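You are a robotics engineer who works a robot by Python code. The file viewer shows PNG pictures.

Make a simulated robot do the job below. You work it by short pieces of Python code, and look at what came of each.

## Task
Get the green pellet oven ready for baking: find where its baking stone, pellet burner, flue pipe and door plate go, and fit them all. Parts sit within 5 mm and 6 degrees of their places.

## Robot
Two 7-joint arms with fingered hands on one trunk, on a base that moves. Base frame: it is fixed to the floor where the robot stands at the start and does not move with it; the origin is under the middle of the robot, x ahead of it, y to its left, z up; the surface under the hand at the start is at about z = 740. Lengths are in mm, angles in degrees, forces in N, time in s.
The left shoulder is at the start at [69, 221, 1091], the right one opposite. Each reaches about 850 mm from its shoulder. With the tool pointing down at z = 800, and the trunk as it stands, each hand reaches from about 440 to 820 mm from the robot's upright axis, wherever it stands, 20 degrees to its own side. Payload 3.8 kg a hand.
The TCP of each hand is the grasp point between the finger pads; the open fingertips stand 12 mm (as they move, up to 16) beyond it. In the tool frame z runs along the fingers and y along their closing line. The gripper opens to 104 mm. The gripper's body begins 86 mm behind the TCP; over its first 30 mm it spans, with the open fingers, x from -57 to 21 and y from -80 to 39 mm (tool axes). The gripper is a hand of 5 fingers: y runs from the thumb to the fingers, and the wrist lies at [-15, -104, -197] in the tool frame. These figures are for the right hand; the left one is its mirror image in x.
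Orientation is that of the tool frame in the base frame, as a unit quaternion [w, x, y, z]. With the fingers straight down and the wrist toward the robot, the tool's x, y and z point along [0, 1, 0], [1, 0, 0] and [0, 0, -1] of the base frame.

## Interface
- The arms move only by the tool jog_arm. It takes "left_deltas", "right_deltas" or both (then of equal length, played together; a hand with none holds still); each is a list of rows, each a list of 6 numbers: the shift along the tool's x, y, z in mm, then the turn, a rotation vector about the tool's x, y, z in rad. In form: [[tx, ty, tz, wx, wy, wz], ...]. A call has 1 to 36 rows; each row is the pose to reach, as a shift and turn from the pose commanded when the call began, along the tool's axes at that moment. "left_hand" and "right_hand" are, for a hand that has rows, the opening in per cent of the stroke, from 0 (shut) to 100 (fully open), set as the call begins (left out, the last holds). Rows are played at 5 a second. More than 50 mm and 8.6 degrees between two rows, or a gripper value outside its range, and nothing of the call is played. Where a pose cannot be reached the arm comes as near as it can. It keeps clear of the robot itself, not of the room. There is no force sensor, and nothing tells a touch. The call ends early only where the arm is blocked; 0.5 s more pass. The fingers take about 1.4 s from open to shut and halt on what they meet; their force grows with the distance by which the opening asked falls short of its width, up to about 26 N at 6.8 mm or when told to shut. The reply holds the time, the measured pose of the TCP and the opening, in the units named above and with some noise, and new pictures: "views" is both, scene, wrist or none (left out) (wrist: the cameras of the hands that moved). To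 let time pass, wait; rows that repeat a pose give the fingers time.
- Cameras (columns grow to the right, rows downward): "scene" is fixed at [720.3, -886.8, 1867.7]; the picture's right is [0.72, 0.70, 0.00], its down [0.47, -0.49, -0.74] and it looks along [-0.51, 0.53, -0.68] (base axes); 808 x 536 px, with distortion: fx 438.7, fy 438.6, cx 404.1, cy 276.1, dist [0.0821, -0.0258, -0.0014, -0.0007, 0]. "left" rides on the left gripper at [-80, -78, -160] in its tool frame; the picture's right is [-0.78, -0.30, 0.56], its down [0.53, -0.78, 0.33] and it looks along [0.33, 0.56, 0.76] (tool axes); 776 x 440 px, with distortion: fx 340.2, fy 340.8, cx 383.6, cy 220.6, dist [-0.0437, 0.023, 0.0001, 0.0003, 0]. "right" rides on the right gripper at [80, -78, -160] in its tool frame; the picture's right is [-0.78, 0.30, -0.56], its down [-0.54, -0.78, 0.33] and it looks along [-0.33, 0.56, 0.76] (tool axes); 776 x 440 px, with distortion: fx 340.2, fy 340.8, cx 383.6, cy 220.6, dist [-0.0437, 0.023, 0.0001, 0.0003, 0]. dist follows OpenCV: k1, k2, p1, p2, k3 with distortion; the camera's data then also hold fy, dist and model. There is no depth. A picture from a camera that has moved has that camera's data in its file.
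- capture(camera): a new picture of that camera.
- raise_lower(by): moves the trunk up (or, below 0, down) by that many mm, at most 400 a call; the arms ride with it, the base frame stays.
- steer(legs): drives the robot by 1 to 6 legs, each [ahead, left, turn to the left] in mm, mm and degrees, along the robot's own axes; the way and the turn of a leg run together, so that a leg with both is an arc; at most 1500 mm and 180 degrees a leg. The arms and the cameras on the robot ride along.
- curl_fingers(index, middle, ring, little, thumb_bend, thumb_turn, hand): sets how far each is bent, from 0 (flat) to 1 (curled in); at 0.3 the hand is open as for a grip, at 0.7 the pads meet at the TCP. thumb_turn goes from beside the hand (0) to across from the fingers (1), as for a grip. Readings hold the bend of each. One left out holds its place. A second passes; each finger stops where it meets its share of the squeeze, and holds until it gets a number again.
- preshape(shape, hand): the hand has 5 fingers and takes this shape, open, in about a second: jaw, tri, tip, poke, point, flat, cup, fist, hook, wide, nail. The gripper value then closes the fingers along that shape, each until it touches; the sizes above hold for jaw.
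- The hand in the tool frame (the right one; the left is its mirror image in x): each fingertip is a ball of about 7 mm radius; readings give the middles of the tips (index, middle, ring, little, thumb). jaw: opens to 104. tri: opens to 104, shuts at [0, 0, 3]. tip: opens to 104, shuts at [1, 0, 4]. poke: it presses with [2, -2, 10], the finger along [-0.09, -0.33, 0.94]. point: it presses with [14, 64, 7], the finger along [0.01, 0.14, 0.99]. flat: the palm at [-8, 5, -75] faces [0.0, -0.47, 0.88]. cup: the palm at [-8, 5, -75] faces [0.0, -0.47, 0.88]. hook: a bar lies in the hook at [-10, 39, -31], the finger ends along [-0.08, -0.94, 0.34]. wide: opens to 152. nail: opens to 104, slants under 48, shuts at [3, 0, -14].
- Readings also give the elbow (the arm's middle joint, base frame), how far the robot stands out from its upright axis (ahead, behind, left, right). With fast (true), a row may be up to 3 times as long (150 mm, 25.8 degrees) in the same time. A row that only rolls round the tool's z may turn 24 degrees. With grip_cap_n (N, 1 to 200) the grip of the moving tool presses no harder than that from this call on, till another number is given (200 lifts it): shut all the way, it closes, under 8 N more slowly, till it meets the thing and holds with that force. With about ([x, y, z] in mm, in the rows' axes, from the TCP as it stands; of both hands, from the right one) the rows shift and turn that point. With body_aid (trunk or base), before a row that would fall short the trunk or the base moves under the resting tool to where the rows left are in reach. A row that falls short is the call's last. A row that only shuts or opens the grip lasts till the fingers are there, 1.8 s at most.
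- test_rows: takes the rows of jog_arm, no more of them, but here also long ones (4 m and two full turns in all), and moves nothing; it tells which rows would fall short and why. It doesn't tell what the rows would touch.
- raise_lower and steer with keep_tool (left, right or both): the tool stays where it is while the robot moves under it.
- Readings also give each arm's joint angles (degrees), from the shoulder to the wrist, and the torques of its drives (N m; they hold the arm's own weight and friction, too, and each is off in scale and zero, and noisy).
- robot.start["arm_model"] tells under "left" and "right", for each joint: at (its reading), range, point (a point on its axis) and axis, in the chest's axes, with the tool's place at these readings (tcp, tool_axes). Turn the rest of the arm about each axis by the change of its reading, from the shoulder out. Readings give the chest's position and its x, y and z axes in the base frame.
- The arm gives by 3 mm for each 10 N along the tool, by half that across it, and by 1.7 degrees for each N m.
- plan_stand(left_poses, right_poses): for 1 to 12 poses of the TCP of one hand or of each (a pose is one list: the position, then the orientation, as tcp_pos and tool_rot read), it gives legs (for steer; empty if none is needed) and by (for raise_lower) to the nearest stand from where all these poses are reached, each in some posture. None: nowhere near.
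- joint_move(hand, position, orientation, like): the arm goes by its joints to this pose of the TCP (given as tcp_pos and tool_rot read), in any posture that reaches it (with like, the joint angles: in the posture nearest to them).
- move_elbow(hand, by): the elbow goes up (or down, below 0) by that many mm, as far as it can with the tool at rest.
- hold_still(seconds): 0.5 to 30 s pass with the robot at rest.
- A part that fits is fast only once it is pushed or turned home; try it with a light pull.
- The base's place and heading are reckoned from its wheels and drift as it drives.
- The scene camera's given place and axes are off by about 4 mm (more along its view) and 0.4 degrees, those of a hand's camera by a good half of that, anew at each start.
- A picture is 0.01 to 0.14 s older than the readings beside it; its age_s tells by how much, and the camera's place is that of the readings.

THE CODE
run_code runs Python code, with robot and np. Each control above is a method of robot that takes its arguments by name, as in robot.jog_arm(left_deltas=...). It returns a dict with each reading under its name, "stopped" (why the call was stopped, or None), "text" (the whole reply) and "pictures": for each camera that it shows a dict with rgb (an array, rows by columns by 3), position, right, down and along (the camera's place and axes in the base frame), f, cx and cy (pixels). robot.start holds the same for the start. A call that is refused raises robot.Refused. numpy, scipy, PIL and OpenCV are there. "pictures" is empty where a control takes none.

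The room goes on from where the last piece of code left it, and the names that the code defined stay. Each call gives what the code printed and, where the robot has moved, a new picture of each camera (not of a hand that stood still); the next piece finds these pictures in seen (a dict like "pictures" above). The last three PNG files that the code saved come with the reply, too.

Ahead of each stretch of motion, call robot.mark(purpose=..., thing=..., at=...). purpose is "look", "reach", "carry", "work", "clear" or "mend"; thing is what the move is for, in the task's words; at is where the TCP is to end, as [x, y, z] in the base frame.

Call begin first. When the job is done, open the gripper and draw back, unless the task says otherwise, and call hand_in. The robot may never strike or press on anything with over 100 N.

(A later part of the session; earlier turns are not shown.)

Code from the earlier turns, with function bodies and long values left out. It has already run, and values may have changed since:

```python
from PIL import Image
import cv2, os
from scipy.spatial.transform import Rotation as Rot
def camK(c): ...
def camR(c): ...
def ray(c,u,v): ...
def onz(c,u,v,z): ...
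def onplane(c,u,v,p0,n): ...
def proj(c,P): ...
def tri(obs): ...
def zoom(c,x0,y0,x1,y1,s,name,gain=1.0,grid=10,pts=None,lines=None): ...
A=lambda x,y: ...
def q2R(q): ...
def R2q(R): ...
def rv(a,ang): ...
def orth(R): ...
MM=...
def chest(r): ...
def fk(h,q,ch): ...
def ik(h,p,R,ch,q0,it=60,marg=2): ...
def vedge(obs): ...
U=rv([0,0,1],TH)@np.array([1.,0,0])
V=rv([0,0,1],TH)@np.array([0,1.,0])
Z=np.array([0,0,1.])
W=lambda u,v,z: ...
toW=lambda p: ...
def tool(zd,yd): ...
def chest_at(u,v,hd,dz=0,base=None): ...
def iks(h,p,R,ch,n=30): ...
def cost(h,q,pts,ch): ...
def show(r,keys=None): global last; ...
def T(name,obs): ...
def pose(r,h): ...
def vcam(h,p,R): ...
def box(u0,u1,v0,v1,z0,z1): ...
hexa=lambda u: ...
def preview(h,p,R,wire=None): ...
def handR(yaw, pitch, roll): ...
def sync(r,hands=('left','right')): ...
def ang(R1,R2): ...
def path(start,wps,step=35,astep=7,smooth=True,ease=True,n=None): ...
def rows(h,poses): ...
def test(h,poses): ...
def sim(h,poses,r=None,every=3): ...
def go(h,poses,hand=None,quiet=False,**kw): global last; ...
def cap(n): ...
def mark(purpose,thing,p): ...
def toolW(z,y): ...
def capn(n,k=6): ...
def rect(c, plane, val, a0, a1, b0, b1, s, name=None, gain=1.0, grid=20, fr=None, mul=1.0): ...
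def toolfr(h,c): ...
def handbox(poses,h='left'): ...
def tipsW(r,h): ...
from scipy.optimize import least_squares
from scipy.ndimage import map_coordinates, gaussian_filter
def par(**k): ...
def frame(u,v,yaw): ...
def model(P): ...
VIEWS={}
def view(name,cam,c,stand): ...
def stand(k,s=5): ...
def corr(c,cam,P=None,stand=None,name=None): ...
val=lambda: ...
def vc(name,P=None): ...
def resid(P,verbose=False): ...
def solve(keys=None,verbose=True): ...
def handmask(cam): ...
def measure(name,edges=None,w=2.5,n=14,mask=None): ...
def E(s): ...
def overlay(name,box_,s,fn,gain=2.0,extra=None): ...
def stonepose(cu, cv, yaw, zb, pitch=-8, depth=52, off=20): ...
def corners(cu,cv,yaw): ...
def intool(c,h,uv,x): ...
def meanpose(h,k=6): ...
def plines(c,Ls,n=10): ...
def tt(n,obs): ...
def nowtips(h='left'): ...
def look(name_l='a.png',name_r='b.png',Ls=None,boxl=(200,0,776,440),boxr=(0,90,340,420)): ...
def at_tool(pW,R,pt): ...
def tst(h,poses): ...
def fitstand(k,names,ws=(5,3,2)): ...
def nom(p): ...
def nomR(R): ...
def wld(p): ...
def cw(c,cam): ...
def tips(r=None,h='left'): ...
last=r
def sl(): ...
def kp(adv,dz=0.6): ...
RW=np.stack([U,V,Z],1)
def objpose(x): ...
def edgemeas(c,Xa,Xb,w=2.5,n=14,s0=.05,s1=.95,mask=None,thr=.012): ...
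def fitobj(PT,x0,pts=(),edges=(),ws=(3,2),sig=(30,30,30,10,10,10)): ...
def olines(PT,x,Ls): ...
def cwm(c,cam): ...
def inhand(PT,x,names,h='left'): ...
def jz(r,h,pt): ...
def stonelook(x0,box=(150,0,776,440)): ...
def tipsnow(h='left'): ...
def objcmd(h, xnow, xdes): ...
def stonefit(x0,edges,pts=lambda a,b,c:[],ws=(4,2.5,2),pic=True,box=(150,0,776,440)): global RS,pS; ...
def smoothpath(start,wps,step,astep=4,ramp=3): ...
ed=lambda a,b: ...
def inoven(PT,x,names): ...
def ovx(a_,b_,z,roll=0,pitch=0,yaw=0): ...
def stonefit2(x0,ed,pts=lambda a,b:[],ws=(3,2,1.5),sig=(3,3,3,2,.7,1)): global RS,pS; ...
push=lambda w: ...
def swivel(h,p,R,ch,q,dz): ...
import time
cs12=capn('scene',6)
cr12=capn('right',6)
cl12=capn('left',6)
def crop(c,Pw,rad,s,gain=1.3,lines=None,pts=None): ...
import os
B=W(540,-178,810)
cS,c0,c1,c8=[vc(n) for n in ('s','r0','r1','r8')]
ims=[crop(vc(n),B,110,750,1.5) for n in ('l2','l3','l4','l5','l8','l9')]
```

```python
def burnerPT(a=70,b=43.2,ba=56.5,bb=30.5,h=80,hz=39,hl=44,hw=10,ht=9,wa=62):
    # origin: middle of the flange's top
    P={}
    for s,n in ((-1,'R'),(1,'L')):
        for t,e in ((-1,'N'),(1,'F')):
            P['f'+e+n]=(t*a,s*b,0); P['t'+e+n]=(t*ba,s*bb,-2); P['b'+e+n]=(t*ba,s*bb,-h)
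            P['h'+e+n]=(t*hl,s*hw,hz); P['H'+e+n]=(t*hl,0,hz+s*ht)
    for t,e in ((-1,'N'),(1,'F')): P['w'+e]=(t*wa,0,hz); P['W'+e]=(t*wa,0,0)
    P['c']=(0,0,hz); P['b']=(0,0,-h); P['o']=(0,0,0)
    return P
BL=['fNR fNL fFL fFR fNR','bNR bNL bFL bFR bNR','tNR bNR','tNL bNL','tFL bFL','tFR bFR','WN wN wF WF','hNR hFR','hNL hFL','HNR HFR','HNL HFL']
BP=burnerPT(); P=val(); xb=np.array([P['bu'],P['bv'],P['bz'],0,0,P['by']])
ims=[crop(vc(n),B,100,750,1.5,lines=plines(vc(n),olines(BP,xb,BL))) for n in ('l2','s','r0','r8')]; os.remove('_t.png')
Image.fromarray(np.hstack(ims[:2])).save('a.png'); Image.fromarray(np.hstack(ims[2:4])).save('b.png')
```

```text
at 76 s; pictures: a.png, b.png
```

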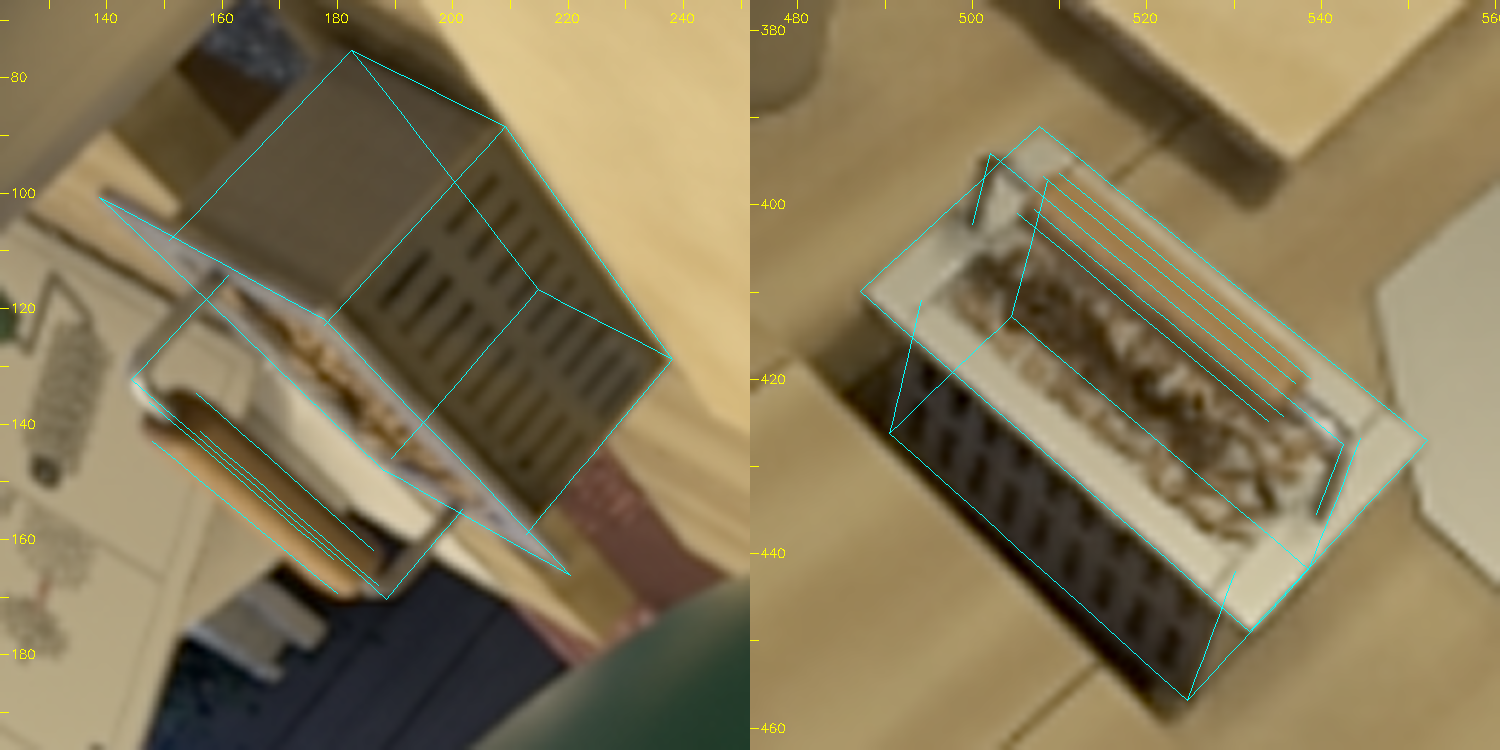

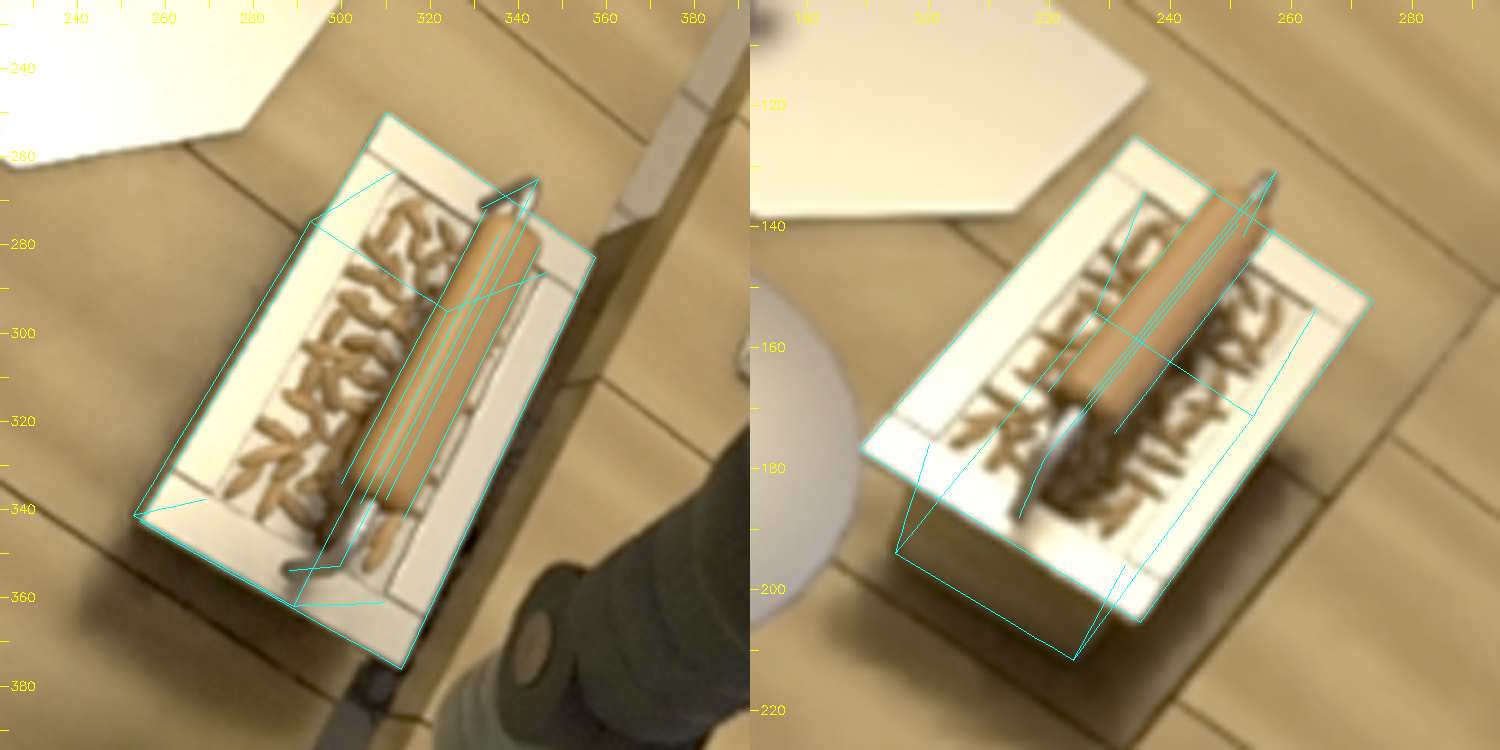

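```python
F=W(357,-145,880); C=W(392,376.5,945); D=W(620,39,770)
ims=[crop(vc(n),C,55,500,1.6) for n in ('l0','l1','s')]
ims2=[crop(vc(n),F,170,750,1.4) for n in ('s','r8','l2','r1')]; 
ims3=[crop(vc(n),D,85,500,1.2) for n in ('s','r0','r8','l0','l1','l2')]; os.remove('_t.png')
Image.fromarray(np.hstack(ims)).save('a.png'); Image.fromarray(np.vstack([np.hstack(ims2[:2]),np.hstack(ims2[2:])])).save('b.png'); Image.fromarray(np.vstack([np.hstack(ims3[:3]),np.hstack(ims3[3:])])).save('c.png')
```

```text
at 76 s; pictures: a.png, b.png, c.png
```

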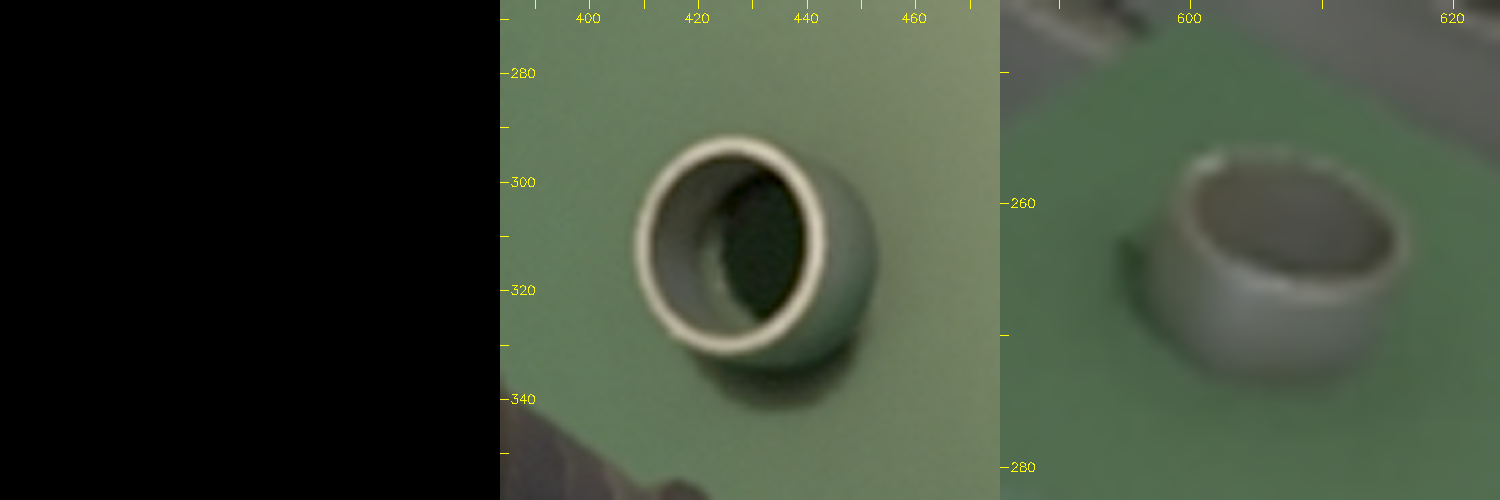

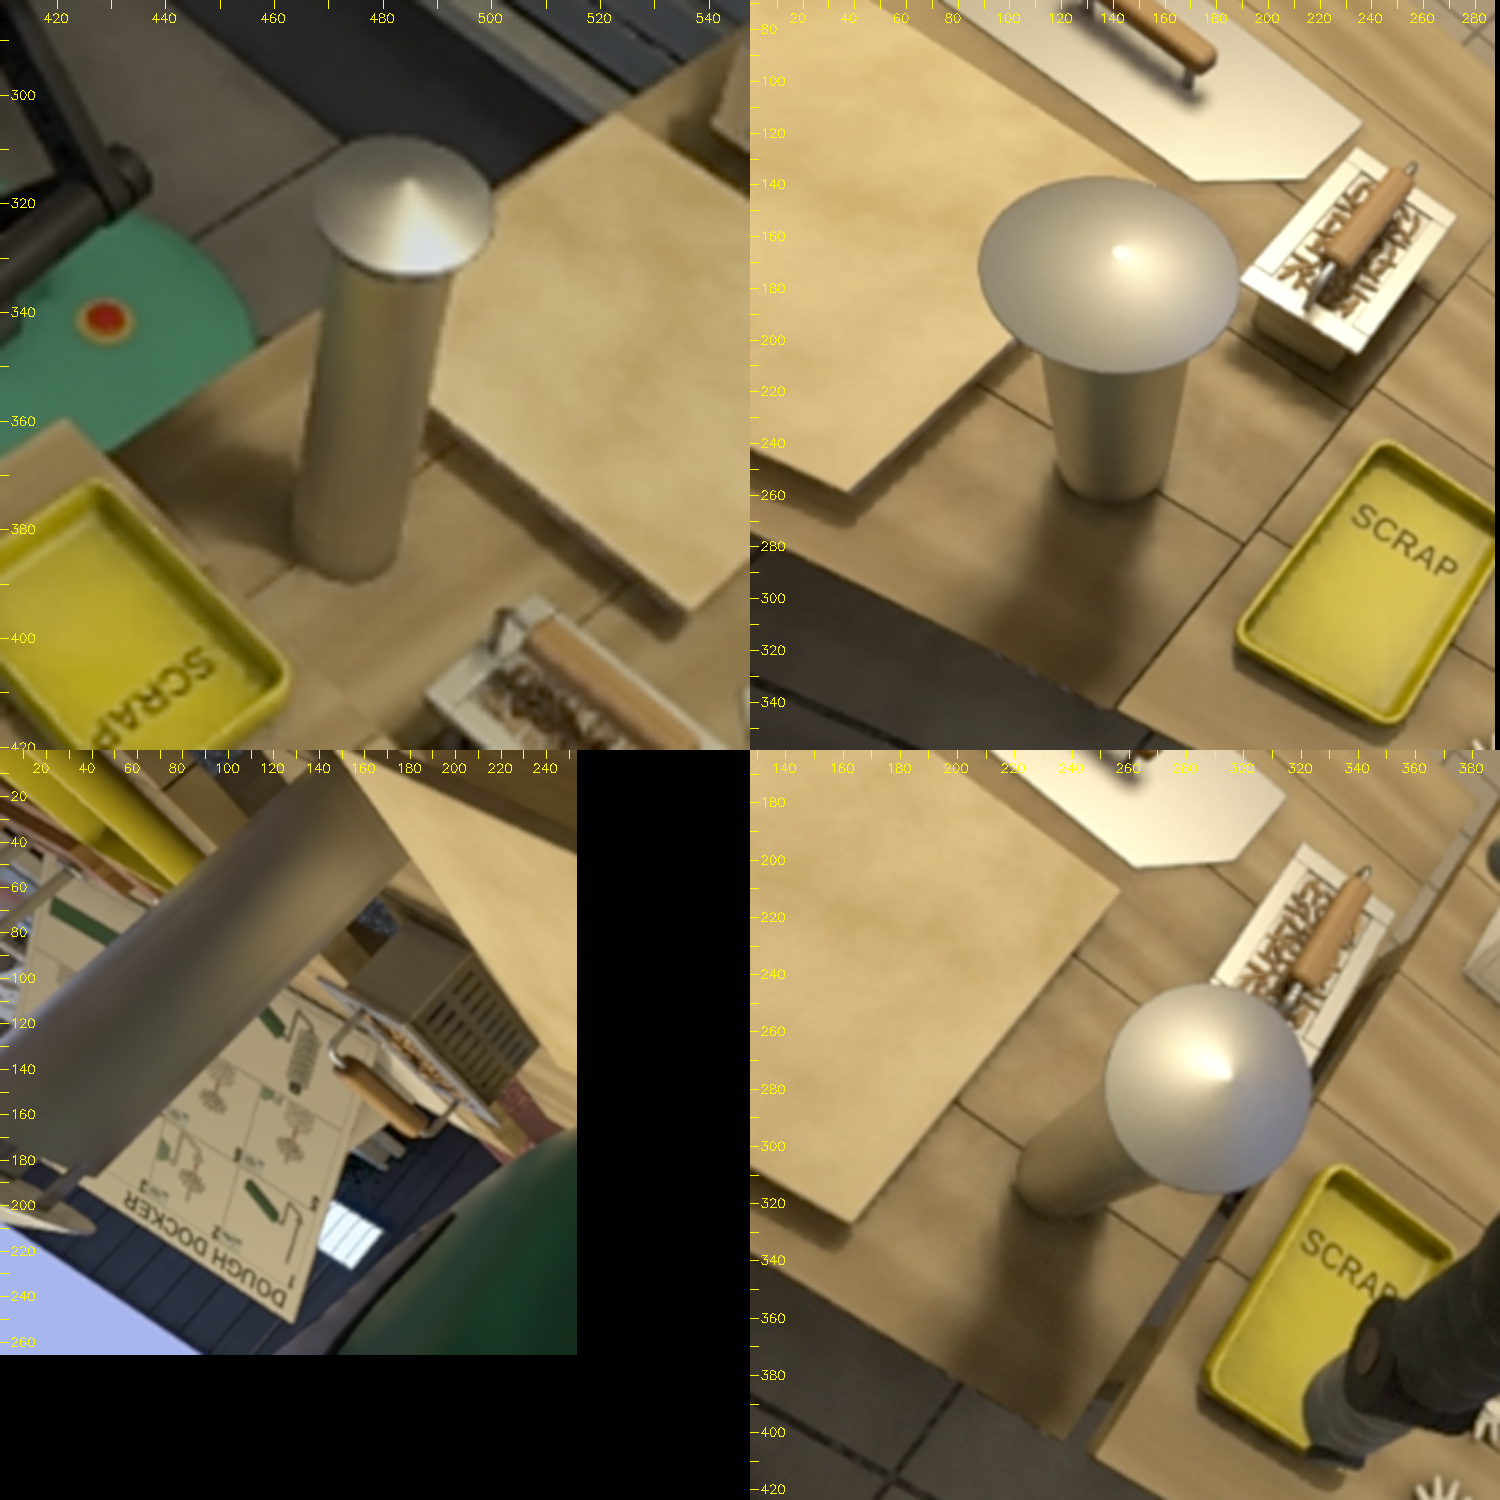

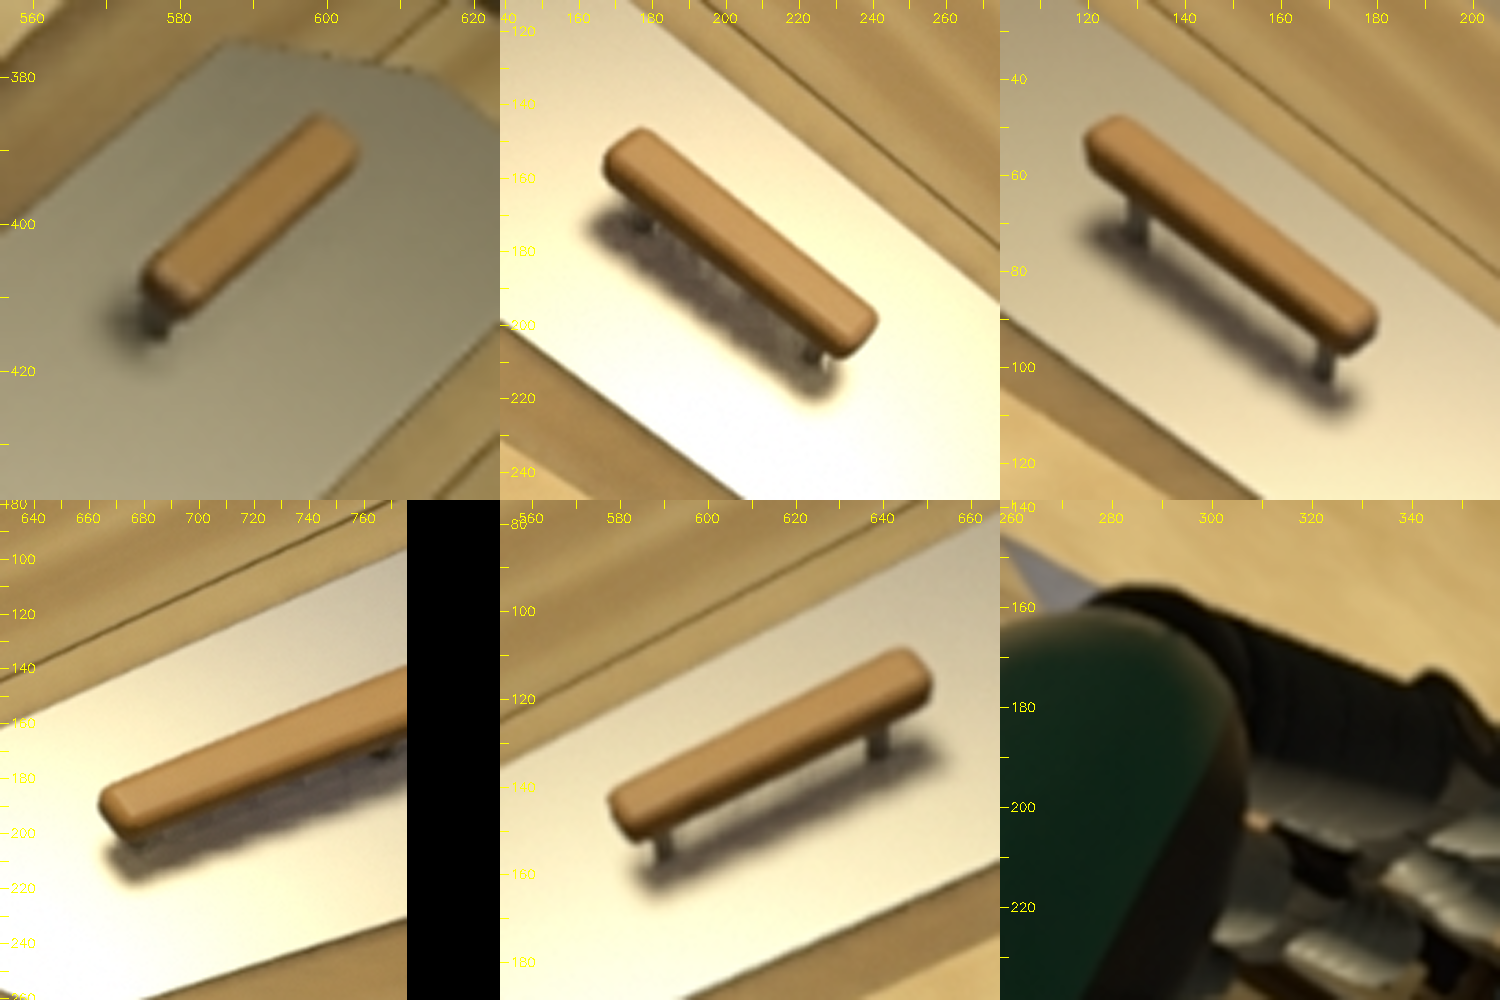

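```python
def circ(p,R,r,z,n=48):
    t=np.linspace(0,2*np.pi,n+1); return [p+R@np.array([r*np.cos(a),r*np.sin(a),z]) for a in t]
def silh(c,p,R,r,z0,z1):
    q=R.T@(c['position']-p); d=np.hypot(q[0],q[1]); a0=np.arctan2(q[1],q[0]); da=np.arccos(min(r/d,1))
    return [[p+R@np.array([r*np.cos(a),r*np.sin(a),z]) for z in (z0,z1)] for a in (a0-da,a0+da)]
def fluelines(c,x,r=31,L=250,rc=42,zc=268,zt=286):
    p,R=objpose(x); return [circ(p,R,r,0),circ(p,R,r,L),circ(p,R,rc,zc),[p+R@np.array([0,0,zt]),p+R@np.array([0,0,zt-3])]]+silh(c,p,R,r,0,L)
def imgs(c): 
    if '_g' not in c: c['_g']=gaussian_filter(np.sqrt(np.asarray(c['rgb'],np.float32)/255),(.6,.6,0))
    return c['_g']
def curvemeas(c,X,w=2.5,thr=.012):
    # X: polyline of 3D points; returns (i,uv,normal) for edges found near it
    im=imgs(c); H,Wd=im.shape[:2]; UV=proj(c,X); out=[]; mk=c.get('mask')
    for i in range(len(X)):
        t=UV[min(i+1,len(X)-1)]-UV[max(i-1,0)]; t/=np.linalg.norm(t)+1e-9; nn=np.array([-t[1],t[0]]); uv=UV[i]
        q=(X[i]-c['position'])@camR(c)
        if q[2]<20 or np.hypot(q[0],q[1])>1.45*q[2]: continue
        if not(5<uv[0]<Wd-5 and 5<uv[1]<H-5) or (mk is not None and mk[int(uv[1]),int(uv[0])]): continue
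        o=np.arange(-w-.5,w+.51,.125); pr=0
        for k in (-1,0,1):
            Q=uv+o[:,None]*nn+k*t; pr=pr+np.stack([map_coordinates(im[...,j],[Q[:,1],Q[:,0]],order=1) for j in range(3)],1)/3
        g=np.linalg.norm(pr[8:]-pr[:-8],axis=1); oo=o[4:-4]; j=g.argmax()
        if j==0 or j==len(g)-1 or g[j]<thr: continue
        sel=(g>.7*g[j])&(np.abs(oo-oo[j])<1.2); off=(oo[sel]*(g[sel]-.7*g[j])).sum()/(g[sel]-.7*g[j]).sum()
        out.append((i,uv+off*nn,nn))
    return out
def fitcurves(curves,x0,sig,ws=(4,3,2),extra=None):
    # curves(x) -> list of (camera, array of 3D points)
    x0=np.array(x0,float); x=x0.copy(); sig=np.array(sig,float)
    for w in ws:
        ms=[curvemeas(c,np.array(X),w) for c,X in curves(x)]
        def f(x):
            r=[np.sum((proj(c,np.array(X)[[m[0] for m in M]])-[m[1] for m in M])*[m[2] for m in M],1)/.7 for (c,X),M in zip(curves(x),ms) if M]
            r=np.concatenate(r); r=np.sign(r)*np.sqrt(2*(np.sqrt(1+r*r)-1)); return np.r_[r,(x-x0)/sig,extra(x) if extra else []]
        s=least_squares(f,x,x_scale=sig,max_nfev=30); x=s.x
    sd=np.sqrt(np.diag(np.linalg.inv(s.jac.T@s.jac))); print('x',np.round(x,2).tolist(),'sd',np.round(sd,2).tolist(),'rms',round(float(np.sqrt(np.mean(s.fun**2))),2),'n',[len(m) for m in ms]); return x
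def arc(c,p,R,r,z,a0,a1,n=16):
    # angles measured from the side that faces the camera
    q=R.T@(c['position']-p); b=np.arctan2(q[1],q[0]); return [p+R@np.array([r*np.cos(a),r*np.sin(a),z]) for a in b+np.radians(np.linspace(a0,a1,n))]
cl2v,cl4v=vc('l2'),vc('l4'); c12=cw(cr12,'right'); cS12=cw(cs12,'scene')
def fc(x):
    p=W(x[0],x[1],739.1); out=[]
    for c,z0,z1 in ((cS12,10,190),(c8,10,110),(c12,10,110),(c1,10,70),(cl2v,50,200),(cl4v,50,90)):
        for a,b in silh(c,p,RW,x[2],z0,z1): out.append((c,np.linspace(a,b,12)))
    for c in (cS12,c8,c12,c1):
        out.append((c,arc(c,p,RW,x[2],0,-70,70))); out.append((c,arc(c,p,RW,x[3],x[4],-175,175,30)))
    return out
xf_=fitcurves(fc,[357,-145,31,42,270],[5,5,3,3,15],ws=(5,3,2))
xf=np.array([xf_[0],xf_[1],739.1,0,0,0])
ims2=[crop(c,F,170,750,1.4,lines=plines(c,fluelines(c,xf,xf_[2],250,xf_[3],xf_[4]),3)) for c in (cS12,c12,cl2v,c1)]; os.remove('_t.png')
Image.fromarray(np.vstack([np.hstack(ims2[:2]),np.hstack(ims2[2:])])).save('b.png')
cl1v=vc('l1'); cl0v=vc('l0')
for nm,obs in dict(Lend=[(cS,601,388.5),(c0,172.5,151.5),(c8,124,51.5),(cl1v,581,144),(cl0v,672,189.5)],Rend=[(cS,578.5,407.5),(c0,235.5,200),(c8,175.5,89.5),(cl1v,646,113.5)]).items():
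    p,e=tri(obs); print(nm,toW(p),e)
```

```text
x [352.71, -145.94, 29.74, 43.63, 275.74] sd [0.11, 0.09, 0.09, 0.09, 0.32] rms 0.72 n [11, 12, 9, 12, 10, 12, 12, 7, 12, 10, 1, 0, 14, 30, 15, 30, 15, 30, 13, 28]
Lend [612.2  90.1 791.5] [1.2, 1.8, 1.2, 1.3, 1.0]
Rend [610.4 -10.1 792.3] [1.6, 1.2, 0.8, 0.6]
at 76 s; pictures: b.png
```

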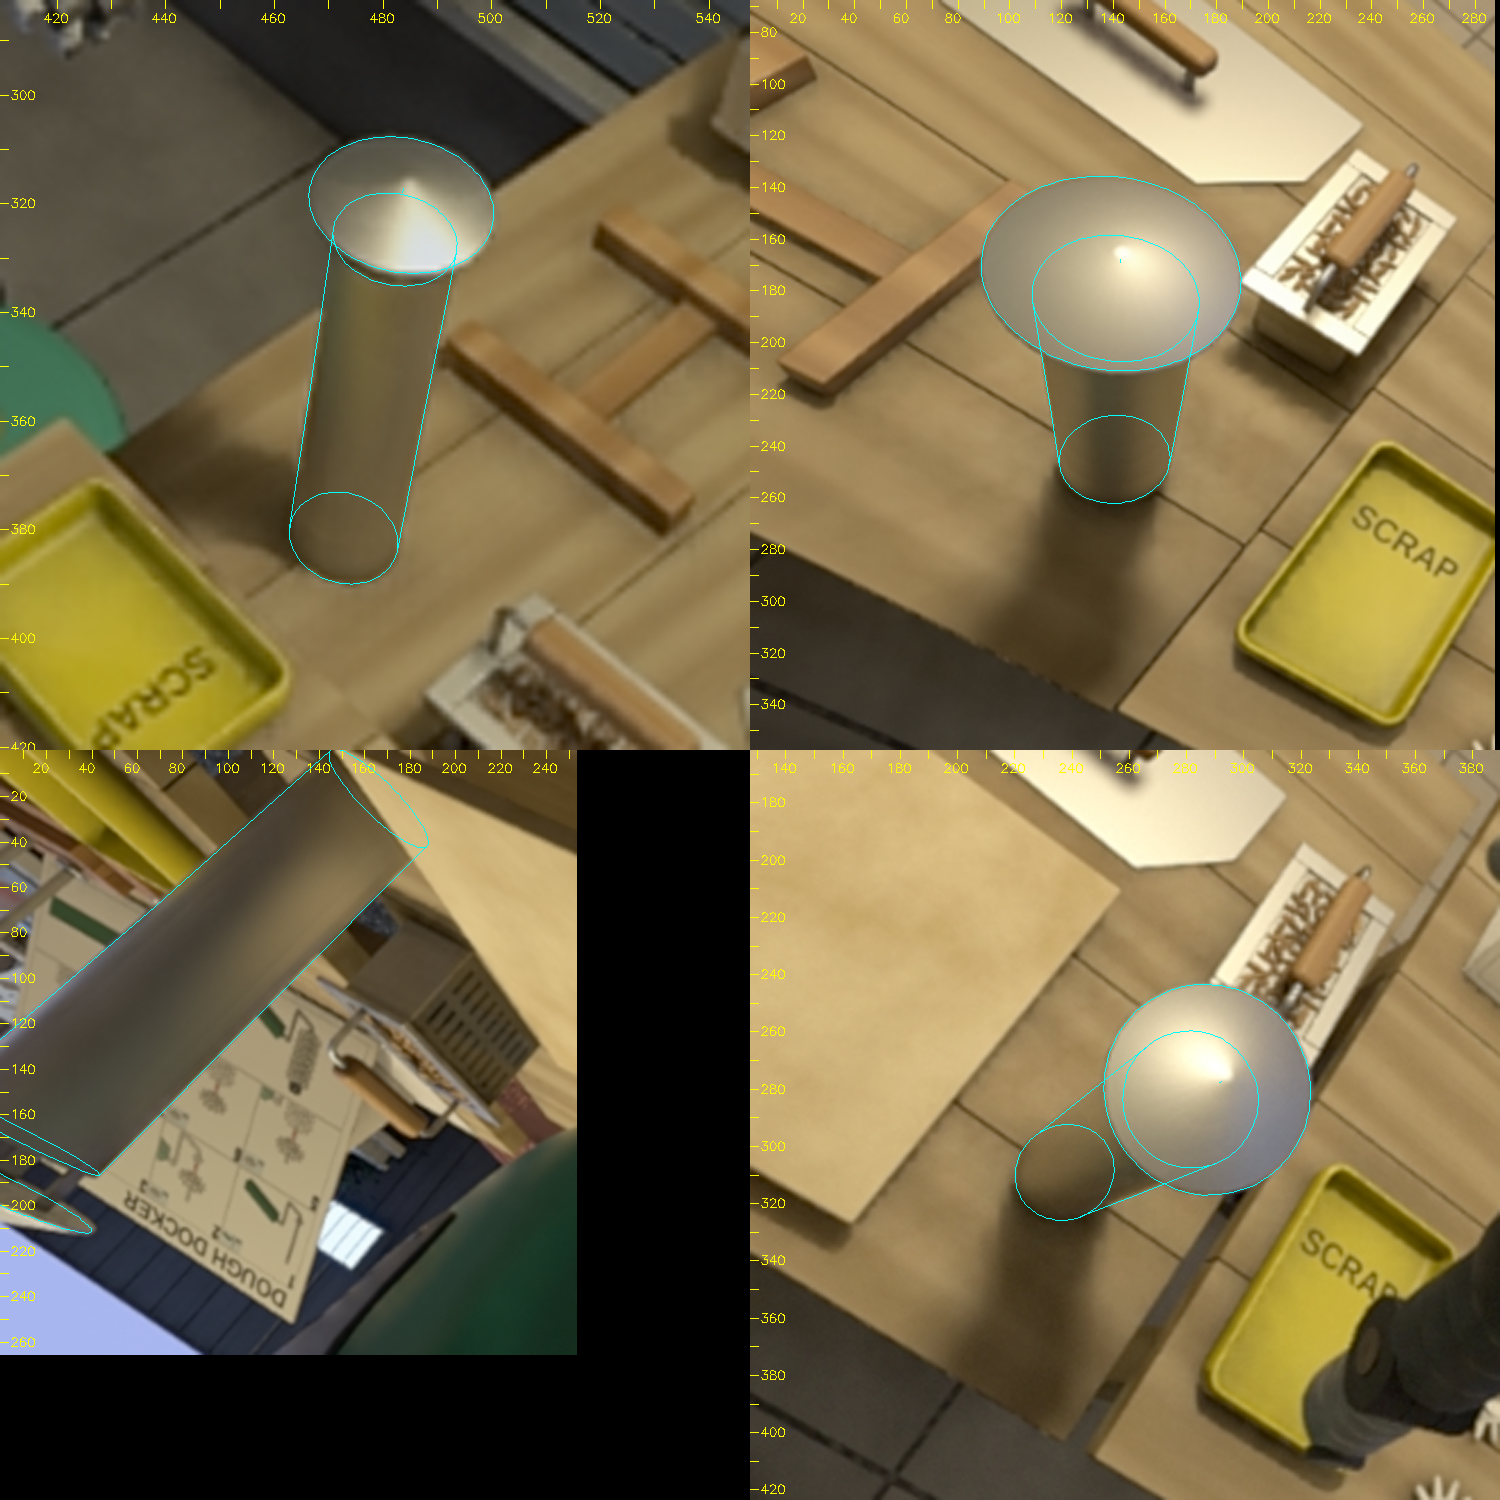

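```python
np.set_printoptions(precision=1,suppress=True,linewidth=200)
def chest_m(u,v,hd,z):
    # u,v in W; hd relative to U; z chest height
    k=(z-1099.1)/(1249.2-1099.1); x=30.3+k*(-15.8-30.3); pit=11.9+k*(2.87-11.9)
    Rz=rv(Z,hd-7.3); return W(u,v,0)+Rz@np.array([x,0,z]),Rz@rv([0,1,0],pit)
print(chest_m(*toW(np.array([-208.1,-151.5,0]))[:2],3.1,1249.2),chest(last))
def down(yaw,tx=0,ty=0): return rv(Z,yaw)@rv(V,ty)@rv(U,tx)@tool(-Z,U)
def side(yaw,pitch=0): return rv(Z,yaw)@rv(V,pitch)@tool(U,-V)   # right hand, index on top
def best(h,p,R,ch,n=24,k=4):
    S_=iks(h,p,R,ch,n); rg=MM[h]['rng']
    if not S_: print('   none'); return
    for sgn in (-1,1):
        T=[(np.min(np.minimum(q-rg[:,0],rg[:,1]-q)),q,pts) for q,pts in S_ if q[5]*sgn>0]; T.sort(key=lambda a:-a[0])
        for m,q,pts in T[:k]: print('   m%3.0f'%m,q,'el',toW(pts[3]),'wr',toW(pts[5]))
ch=chest_m(0,-30,0,1130)
for nm,h,p,R in [('bpick','left',W(540,-178,858),down(-86.8)),('bplace','left',W(634,374.5,971),down(-.5)),('babove','left',W(634,374.5,1075),down(-.5)),('dpick','left',W(611,40,783),down(-.6)),
    ('fpick90','right',W(353,-146,930),side(90,0)),('fpick70','right',W(353,-146,930),side(70,15)),('fplace90','right',W(392,376.5,1120),side(90,0)),('fplace70','right',W(392,376.5,1120),side(70,15))]:
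    print(nm); best(h,p,R,ch,k=2)
```

```text
(array([-223.9, -150.3, 1249.2]), array([[ 1. ,  0.1,  0. ],
       [-0.1,  1. , -0. ],
       [-0.1,  0. ,  1. ]])) (array([-223.9, -152.4, 1249.2]), array([[ 1. ,  0.1,  0. ],
       [-0.1,  1. , -0. ],
       [-0.1, -0. ,  1. ]]))
bpick
   m 28 [  99.2    4.5 -101.4   62.9  117.4  -48.3  -39.3] el [ 353.1  185.3 1113.2] wr [ 549.2  -72.8 1055.3]
   m 25 [ 106.     2.5 -112.6   62.9  132.1  -43.1  -44.4] el [ 352.4  176.4 1142.3] wr [ 549.2  -72.8 1055.3]
   m 28 [ 93.5   5.2 -92.2  62.9 -73.3  53.1 143.2] el [ 351.3  188.2 1088.6] wr [ 549.2  -72.8 1055.3]
   m 24 [ 109.5    0.8 -118.6   62.9  -38.9   40.7  131.8] el [ 350.6  169.1 1157.4] wr [ 549.2  -72.8 1055.3]
bplace
   m 50 [ 90.8  64.6 -69.9  80.4  74.8 -65.   15.2] el [ 210.   442.9 1109.2] wr [ 529.7  390.5 1168.3]
   m 42 [ 73.5  59.3 -44.1  80.4  64.6 -73.1  12. ] el [ 218.8  431.6 1067.8] wr [ 529.6  390.5 1168.3]
   m  9 [ 120.3   64.6 -110.3   80.4  -91.5   53.9 -162.9] el [ 204.6  442.9 1165.8] wr [ 529.7  390.5 1168.3]
   m  9 [ 83.5 -14.   59.4  80.4 142.5  90.3 128.1] el [ 341.6  144.8 1055.4] wr [ 529.7  390.5 1168.3]
babove
   m 43 [116.   61.3 -87.6  73.8  84.9 -71.7  12.7] el [ 219.5  432.9 1170.2] wr [ 529.7  390.5 1272.3]
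   m 30 [ 135.7   59.1 -117.    73.8   98.1  -62.7   12.5] el [ 207.9  428.1 1213. ] wr [ 529.7  390.5 1272.3]
   m 10 [135.1 -13.3 116.1  73.8  84.2  64.3 119.9] el [ 304.9  149.9 1279.6] wr [ 529.6  390.5 1272.3]
   m  5 [ 118.4   61.3  -91.2   73.8  -93.6   70.7 -167.2] el [ 217.9  433.  1175.2] wr [ 529.7  390.5 1272.3]
dpick
   m 42 [  93.8   29.5 -105.2   87.9   46.9  -57.1   76.5] el [ 325.7  310.  1086.3] wr [506.7  56.2 980.3]
   m  5 [ 33.1 -18.3  -5.1  87.9 -19.2 -75.7   5.2] el [195.5  97.  880.6] wr [506.7  56.1 980.3]
   m 30 [ 102.8   26.4 -117.5   87.9 -127.9   51.2  -97.4] el [ 333.5  297.3 1122.7] wr [506.7  56.2 980.3]
   m 28 [  89.3   30.3  -99.3   87.9 -135.7   59.6 -106.4] el [ 321.2  313.3 1069.1] wr [506.7  56.2 980.3]
fpick90
   m  9 [  29.    92.1  -67.   134.6 -124.   -33.6  -92.2] el [  76.2 -543.9 1111.2] wr [ 248.6 -343.2  915. ]
   m  9 [ -45.3   78.3   11.1  134.6 -144.4  -25.4  -76.2] el [  32.1 -538.1 1068.7] wr [ 248.6 -343.3  915.1]
   m  9 [  97.6   92.7 -134.8  134.6   52.4   31.6   90.4] el [  66.4 -543.8 1102.2] wr [ 248.5 -343.2  915. ]
   m  9 [  91.2   92.4 -128.5  134.6   52.9   31.9   90. ] el [  67.7 -543.8 1103.5] wr [ 248.5 -343.2  915. ]
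fpick70
   none
fplace90
   m  3 [ 127.2  -20.4 -109.7   88.2    5.2  -49.7 -145.2] el [ 299.2 -123.2 1234.9] wr [ 287.6  179.2 1105. ]
   m  2 [ 105.5  -15.6  -96.5   88.2   -0.8  -50.5 -170. ] el [ 332.3 -144.4 1146.2] wr [ 287.6  179.3 1105. ]
fplace70
   none
at 76 s; pictures: none, as the robot has not moved
```

```python
def meet(ps,axs):
    A=np.zeros((3,3));b=np.zeros(3)
    for p,a in zip(ps,axs): M=np.eye(3)-np.outer(a,a);A+=M;b+=M@p
    x=np.linalg.solve(A,b); return x,[round(float(np.linalg.norm((np.eye(3)-np.outer(a,a))@(x-p))),2) for p,a in zip(ps,axs)]
AN={}
for h in MM:
    m=MM[h]; ax=np.array([a/np.linalg.norm(a) for a in m['ax']]); S0,e1=meet(m['pt'][:3],ax[:3]); W0,e2=meet(m['pt'][4:],ax[4:])
    q4=np.linspace(m['rng'][3,0],m['rng'][3,1],300); E0=m['pt'][3]; Wq=np.array([E0+rv(ax[3],a-m['at'][3])@(W0-E0) for a in q4]); d=np.linalg.norm(Wq-S0,axis=1); i0=d.argmax()
    AN[h]=dict(ax=ax,S=S0,W=W0,E=E0,q4=q4[i0:],d=d[i0:],wt=m['R'].T@(W0-m['tcp'])); print(h,S0,e1,e2,AN[h]['wt'],d.max(),d.min(),q4[i0])
def rot(a,t): return Rot.from_rotvec(np.outer(t,a)).as_matrix()
def sub1(a,u,v):
    u=u-np.outer(u@a,a) if u.ndim>1 else u-(u@a)*a; v=v-np.outer(v@a,a) if v.ndim>1 else v-(v@a)*a
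    return np.arctan2(np.cross(u,v)@a,np.sum(u*v,-1))
def dec3(a1,a2,a3,R,sg):
    v=R@a3; c=a1@a2; al=(c*(a2@a3)-v@a1)/(c*c-1); be=(c*(v@a1)-a2@a3)/(c*c-1); n=np.cross(a1,a2)
    g=np.sqrt(np.clip((1-al**2-be**2-2*al*be*c)/(n@n),0,None)); z=np.outer(al,a1)+np.outer(be,a2)+sg*np.outer(g,n)
    t2=sub1(a2,a3,z); t1=sub1(a1,z,v); Rr=np.swapaxes(rot(a1,t1)@rot(a2,t2),1,2)@R; u=np.cross(a3,a2); t3=sub1(a3,u,Rr@u)
    return np.degrees(np.stack([t1,t2,t3],1))
def aik(h,p,R,ch,n=72):
    m=MM[h];A=AN[h];ax=A['ax']; pc=ch[1].T@(p+R@A['wt']-ch[0]); Rc=ch[1].T@R@m['R'].T; w=pc-A['S']; d=np.linalg.norm(w)
    if d>A['d'][0] or d<A['d'][-1]: return np.zeros((0,7)),np.zeros((0,3)),np.zeros(0)
    q4=np.interp(-d,-A['d'],A['q4']); R4=rv(ax[3],q4-m['at'][3]); w0=A['E']+R4@(A['W']-A['E'])-A['S']
    k=np.cross(w0,w); Ra=rv(k,np.degrees(np.arctan2(np.linalg.norm(k),w0@w))); R3=rot(w/d,np.linspace(0,2*np.pi,n,endpoint=False))@Ra
    Rw=np.swapaxes(R3@R4,1,2)@Rc; Q=[];El=[]; el=(A['S']+R3@(A['E']-A['S']))@ch[1].T+ch[0]
    for s1 in (-1,1):
        a=dec3(*ax[:3],R3,s1)
        for s2 in (-1,1):
            q=np.c_[a,np.full(n,q4-m['at'][3]),dec3(*ax[4:],Rw,s2)]+m['at']; Q.append((q+180)%360-180); El.append(el)
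    Q=np.vstack(Q);El=np.vstack(El); mg=np.minimum(Q-m['rng'][:,0],m['rng'][:,1]-Q).min(1); ok=mg>0
    return Q[ok],El[ok],mg[ok]
def bestq(h,p,R,ch,sgn=0,cond=None):
    Q,El,mg=aik(h,p,R,ch)
    ok=(Q[:,5]*sgn>=0)
    if cond is not None and len(Q): ok&=cond(Q,np.array([toW(e) for e in El]))
    if not ok.any(): return -1,None,None
    i=np.argmax(np.where(ok,mg,-9)); return mg[i],Q[i],toW(El[i])
def sideL(yaw,pitch=0): return rv(Z,yaw)@rv(V,pitch)@tool(U,V)
print(bestq('left',W(540,-178,858),down(-86.8),ch,-1))
m_,q_,e_=bestq('left',W(634,374.5,971),down(-.5),ch,-1); print(q_,toW(fk('left',q_,ch)[0]))
t0=time.time()
for (u,v,hd) in [(0,-30,0),(-40,-60,0),(-40,-30,0),(-20,-60,10),(-20,0,10),(0,-40,20),(-40,-100,0),(-80,-100,-10)]:
    print('stand',u,v,hd)
    for z in (1130,1250):
        ch=chest_m(u,v,hd,z); o=[bestq('left',p,R,ch,-1)[0] for p,R in [(W(540,-178,858),down(-86.8)),(W(634,374.5,971),down(-.5)),(W(634,374.5,1075),down(-.5)),(W(611,40,783),down(-.6))]]
        s='   z%d  burner/door '%z+' '.join('%3.0f'%a for a in o)
        for h,f in (('right',side),('left',sideL)):
            for p in (W(353,-146,930),W(392,376.5,1125)):
                b=max((bestq(h,p,f(y,10),ch)[0],y) for y in range(-100,121,10)); s+='  %s %3.0f@%d'%(h[0],*b)
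        print(s)
print(time.time()-t0)
```

```text
left [ 39.6 221.1   0.2] [0.02, 0.02, 0.03] [0.02, 0.02, 0.0] [  15.1 -104.5 -197.3] 622.832676383839 250.19776255725736 11.023411371237458
right [  39.6 -221.1    0.2] [0.02, 0.01, 0.03] [0.02, 0.03, 0.02] [ -15.  -104.4 -197.2] 622.8243533646241 250.21554375581775 11.023411371237458
(np.float64(28.24314060848684), array([ 91.7,   5.2, -89.3,  62.9, 103.5, -54.6, -36.3]), array([ 350.3,  188.3, 1080.9]))
[107.3  65.7 -92.4  80.4  82.3 -58.9  16.6] [634.  374.5 971. ]
stand 0 -30 0
   z1130  burner/door  28  55  46  53  r  25@120  r  13@110  l  23@-30  l  35@-80
   z1250  burner/door  10  65  58  41  r  45@120  r  12@110  l  37@-100  l  43@-80
stand -40 -60 0
   z1130  burner/door  27  56  48  53  r  31@120  r   6@110  l  24@-30  l  38@-80
   z1250  burner/door  -1  42  45  36  r  48@110  r   3@100  l  41@-100  l  45@-70
stand -40 -30 0
   z1130  burner/door  21  55  48  49  r  33@120  r  12@110  l  23@-30  l  41@-80
   z1250  burner/door  -1  48  51  31  r  49@110  r  10@100  l  43@-100  l  45@-80
stand -20 -60 10
   z1130  burner/door  11  54  45  39  r  21@120  r  20@110  l  26@-30  l  40@-80
   z1250  burner/door  -1  28  32  20  r  45@120  r  17@110  l  45@-100  l  48@-70
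stand -20 0 10
   z1130  burner/door  -1  55  49  30  r  26@120  r  32@120  l  26@-100  l  38@-90
   z1250  burner/door  -1  43  46  -1  r  46@120  r  30@110  l  47@-100  l  46@-80
stand 0 -40 20
   z1130  burner/door  -1  48  37  23  r  15@120  r  38@120  l  26@-100  l  44@-80
   z1250  burner/door  -1  -1  15  -1  r  37@120  r  35@120  l  45@-100  l  48@-70
stand -40 -100 0
   z1130  burner/door  35  53  43  59  r  29@120  r  -1@120  l  24@-20  l  43@-70
   z1250  burner/door  -1  28  33  42  r  50@120  r  -1@120  l  40@-100  l  46@-70
stand -80 -100 -10
   z1130  burner/door  46  48  37  60  r  47@120  r  -1@120  l  22@-20  l  43@-70
   z1250  burner/door  -1  21  28  45  r  51@100  r  -1@120  l  40@-100  l  46@-60
3.7173898220062256
at 76 s; pictures: none, as the robot has not moved
```

```python
cnd=lambda Q,E_:(E_[:,1]<490)
for (u,v,hd) in [(-40,-100,0),(-40,-60,0),(-80,-100,-8)]:
  for z in (1130,1250,1330):
    ch=chest_m(u,v,hd,z); print('stand',u,v,hd,z)
    for nm,p,f,ys in [('top pick',W(353,-146,1010),down,(-90,-60,-30)),('top above',W(392,376.5,1245),down,(-30,0,30)),('side pick',W(353,-146,910),lambda y:sideL(y,15),(-90,-70,-50)),('side place',W(392,376.5,1135),lambda y:sideL(y,15),(-50,-30,-10,20))]:
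        s='  %-10s'%nm
        for y in ys:
            m_,q_,e_=bestq('left',p,f(y),ch,-1,cnd); s+=' | %d: %3.0f %s'%(y,m_,'' if q_ is None else str(np.round(q_).astype(int).tolist()).replace(' ','')+str(np.round(e_).astype(int).tolist()).replace(' ',''))
        print(s)
```

```text
stand -40 -100 0 1130
  top pick   | -90:  31 [83,29,-58,113,92,-81,-10][281,240,1061] | -60:  21 [76,26,-52,123,68,-90,24][277,227,1029] | -30:  17 [90,26,-66,127,60,-95,61][292,225,1086]
  top above  | -30:  26 [15,119,18,72,135,-89,-33][35,373,1273] | 0:  30 [26,117,14,85,116,-83,2][10,377,1266] | 30:  26 [25,121,15,92,102,-87,36][7,367,1283]
  side pick  | -90:  10 [21,50,-48,134,13,-22,108][78,329,925] | -70:   4 [38,49,-75,140,-32,-53,155][125,324,939] | -50:   7 [53,34,-95,137,-38,-90,164][192,262,932]
  side place | -50:  28 [6,41,61,116,85,-76,56][18,331,919] | -30:  12 [152,135,-108,132,68,-51,87][-87,348,970] | -10:   0 [166,137,-121,144,33,-70,110][-46,337,936] | 20:  -1 
stand -40 -100 0 1250
  top pick   | -90:  38 [57,27,-57,106,77,-77,-24][214,231,1103] | -60:  26 [53,29,-58,118,54,-77,13][201,238,1090] | -30:  22 [58,26,-66,122,36,-88,50][215,226,1101]
  top above  | -30:  38 [12,107,7,85,126,-75,-32][-1,400,1340] | 0:  41 [28,103,-3,98,101,-74,8][-17,406,1319] | 30:  36 [19,108,4,105,86,-79,45][-14,399,1343]
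  side pick  | -90:  35 [6,36,-44,109,63,-8,45][17,276,1002] | -70:  29 [-19,9,-26,115,16,-14,63][-102,155,969] | -50:  28 [-22,5,-36,114,-71,-26,144][-117,129,973]
  side place | -50:  33 [-10,32,52,111,86,-60,40][-52,295,1015] | -30:  17 [120,129,-120,127,41,-18,112][-157,363,1159] | -10:   7 [143,139,-137,137,7,-48,130][-132,329,1076] | 20:   8 [-3,105,-15,136,12,-97,-162][19,406,1312]
stand -40 -100 0 1330
  top pick   | -90:  47 [52,27,-67,97,78,-65,-32][185,231,1180] | -60:  36 [39,27,-58,108,48,-69,4][151,229,1137] | -30:  31 [43,26,-67,113,27,-77,44][161,223,1144]
  top above  | -30:  45 [-4,97,13,88,115,-70,-32][-11,410,1372] | 0:  43 [52,94,-38,101,90,-69,10][-28,414,1351] | 30:  36 [7,94,7,108,71,-79,48][-16,412,1359]
  side pick  | -90:  50 [30,38,-83,88,-113,-18,-122][92,278,1122] | -70:  35 [-15,12,-31,95,115,0,-31][-80,165,1044] | -50:  19 [55,17,-127,94,-34,-84,-153][188,184,1159]
  side place | -50:  42 [-16,30,43,102,90,-52,26][-80,284,1091] | -30:  26 [81,110,-113,118,-52,-23,-143][-117,405,1329] | -10:  17 [33,104,-73,127,-24,-57,-153][-58,411,1371] | 20:  19 [-8,-1,17,125,-49,-57,124][-44,126,1038]
stand -40 -60 0 1130
  top pick   | -90:  36 [86,22,-62,108,89,-79,-8][295,248,1068] | -60:  26 [79,19,-57,118,65,-89,26][291,234,1038] | -30:  23 [101,21,-76,121,64,-88,68][303,239,1135]
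  top above  | -30:  29 [17,118,19,80,134,-86,-26][29,414,1272] | 0:  30 [25,117,17,91,115,-83,9][10,417,1267] | 30:  25 [23,122,20,97,102,-88,42][11,405,1287]
  side pick  | -90:  12 [32,45,-60,132,0,-27,122][117,349,920] | -70:   9 [45,41,-83,135,-32,-59,155][162,329,929] | -50:  13 [-26,-8,-46,131,-61,-32,110][-131,98,879]
  side place | -50:  20 [115,127,-89,124,119,-31,52][-127,412,1085] | -30:   5 [160,138,-114,139,61,-58,92][-70,378,948] | -10:  -1  | 20:  -1 
stand -40 -60 0 1250
  top pick   | -90:  42 [64,23,-65,102,78,-72,-20][235,248,1125] | -60:  31 [57,22,-62,113,52,-77,16][219,247,1095] | -30:  27 [65,20,-73,117,38,-86,56][239,236,1124]
  top above  | -30:  40 [14,107,7,93,124,-73,-25][-4,439,1341] | 0:  40 [25,103,2,104,99,-74,15][-14,445,1322] | 30:  34 [16,113,7,110,90,-77,52][-13,429,1368]
  side pick  | -90:  37 [12,33,-53,107,20,-8,88][42,300,997] | -70:  32 [-13,12,-36,112,-22,-15,103][-72,203,963] | -50:  25 [-18,2,-42,109,-76,-31,147][-101,151,967]
  side place | -50:  25 [64,118,-84,119,-131,-16,-60][-113,432,1305] | -30:  10 [129,134,-127,134,34,-26,113][-155,389,1125] | -10:   2 [148,142,-145,142,2,-54,128][-121,353,1052] | 20:   6 [-32,101,17,138,11,-107,-165][43,447,1283]
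stand -40 -60 0 1330
  top pick   | -90:  47 [70,24,-89,92,90,-51,-28][225,252,1247] | -60:  40 [43,21,-62,104,45,-68,7][168,239,1141] | -30:  36 [46,19,-70,108,25,-78,47][176,229,1146]
  top above  | -30:  48 [-1,97,11,95,113,-67,-25][-13,450,1374] | 0:  37 [34,94,-20,107,87,-69,17][-24,453,1355] | 30:  31 [-15,96,29,113,71,-81,55][-6,450,1367]
  side pick  | -90:  44 [24,31,-76,86,-112,-13,-128][83,289,1098] | -70:  26 [-15,3,-29,91,75,-2,2][-84,161,1041] | -50:  18 [54,10,-127,89,-31,-85,-154][190,189,1153]
  side place | -50:  35 [74,107,-106,109,-121,-19,-78][-97,449,1337] | -30:  20 [71,108,-106,124,-45,-31,-149][-103,448,1342] | -10:  13 [20,101,-60,131,-21,-65,-156][-39,452,1367] | 20:  17 [-9,-3,11,127,-56,-61,127][-50,152,1038]
stand -80 -100 -8 1130
  top pick   | -90:  32 [83,38,-56,112,94,-80,-13][268,239,1066] | -60:  22 [70,32,-44,122,67,-92,20][262,214,1014] | -30:  18 [89,36,-64,126,61,-94,59][278,226,1087]
  top above  | -30:  26 [24,121,4,68,137,-89,-36][36,358,1279] | 0:  30 [35,117,3,82,113,-85,1][15,371,1259] | 30:  26 [33,121,5,89,99,-88,35][12,363,1273]
  side pick  | -90:  11 [9,49,-31,133,23,-21,98][60,318,921] | -70:   5 [24,53,-58,139,-30,-49,153][103,319,938] | -50:   7 [45,42,-84,137,-38,-87,164][172,264,932]
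  side place | -50:  31 [3,41,70,113,83,-77,55][24,322,920] | -30:  15 [5,32,67,129,57,-76,72][27,289,891] | -10:   3 [165,141,-115,141,32,-71,107][-37,323,926] | 20:   2 [162,117,-132,142,4,-104,144][12,383,1015]
stand -80 -100 -8 1250
  top pick   | -90:  39 [57,34,-54,105,79,-75,-25][208,230,1112] | -60:  28 [48,33,-48,116,54,-79,9][187,228,1080] | -30:  23 [52,32,-57,121,35,-88,46][198,218,1089]
  top above  | -30:  38 [30,107,-11,82,123,-77,-32][2,396,1332] | 0:  39 [46,108,-23,96,102,-73,7][-20,399,1325] | 30:  36 [35,111,-14,103,87,-78,44][-17,392,1348]
  side pick  | -90:  36 [1,36,-34,108,70,-9,38][12,271,1002] | -70:  30 [-18,10,-20,114,7,-13,76][-94,168,968] | -50:  27 [-19,6,-30,113,-68,-29,145][-109,141,968]
  side place | -50:  35 [-12,30,60,109,85,-62,39][-48,290,1014] | -30:  19 [72,127,-93,125,-38,-17,-148][-132,385,1299] | -10:   9 [128,135,-126,135,4,-47,144][-140,356,1124] | 20:  10 [20,107,-39,134,13,-96,-161][16,398,1318]
stand -80 -100 -8 1330
  top pick   | -90:  49 [52,34,-64,95,81,-64,-34][182,230,1190] | -60:  38 [35,30,-48,106,48,-70,1][139,221,1132] | -30:  32 [38,30,-57,112,26,-77,41][147,216,1137]
  top above  | -30:  46 [34,100,-27,86,117,-69,-33][-12,406,1379] | 0:  45 [67,100,-54,99,91,-68,9][-30,411,1358] | 30:  38 [40,102,-30,106,75,-74,49][-23,406,1384]
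  side pick  | -90:  50 [26,42,-75,87,-114,-19,-119][89,275,1125] | -70:  30 [-16,7,-20,94,89,-3,-7][-89,151,1042] | -50:  21 [55,23,-124,93,-33,-84,-151][184,179,1165]
  side place | -50:  44 [-18,28,51,100,89,-52,26][-79,283,1090] | -30:  28 [77,115,-111,116,-53,-25,-140][-111,406,1340] | -10:  19 [42,108,-83,125,-23,-58,-151][-51,409,1380] | 20:  21 [-40,119,-5,123,19,-93,-136][93,358,1425]
at 76 s; pictures: none, as the robot has not moved
```

```python
def ring(u,v,r,z): return [W(u+r*np.cos(a),v+r*np.sin(a),z) for a in np.linspace(0,2*np.pi,49)]
bu,bv=toW(wld(np.array([-208.1,-151.5,0])))[:2]; print(bu,bv)
zoom(cS12,280,280,480,460,6,'a.png',1.8,lines=plines(cS12,[ring(bu,bv,300,250),ring(bu,bv,340,0)],2))
zoom(cS,280,260,520,460,5,'b.png',1.8,lines=plines(cS,[ring(0,0,300,250)],2))
ims=[cv2.resize((255*(np.asarray(VIEWS[n]['c']['rgb'],float)/255)**(1/1.8)).clip(0,255).astype(np.uint8),None,fx=1,fy=1) for n in ('l2','l3','l4','l5','l9','l11')]
Image.fromarray(np.vstack([np.hstack(ims[i:i+2]) for i in (0,2,4)])).save('c.png')
```

```text
-188.08281560341288 -176.63042426807024
at 76 s; pictures: a.png, b.png, c.png
```

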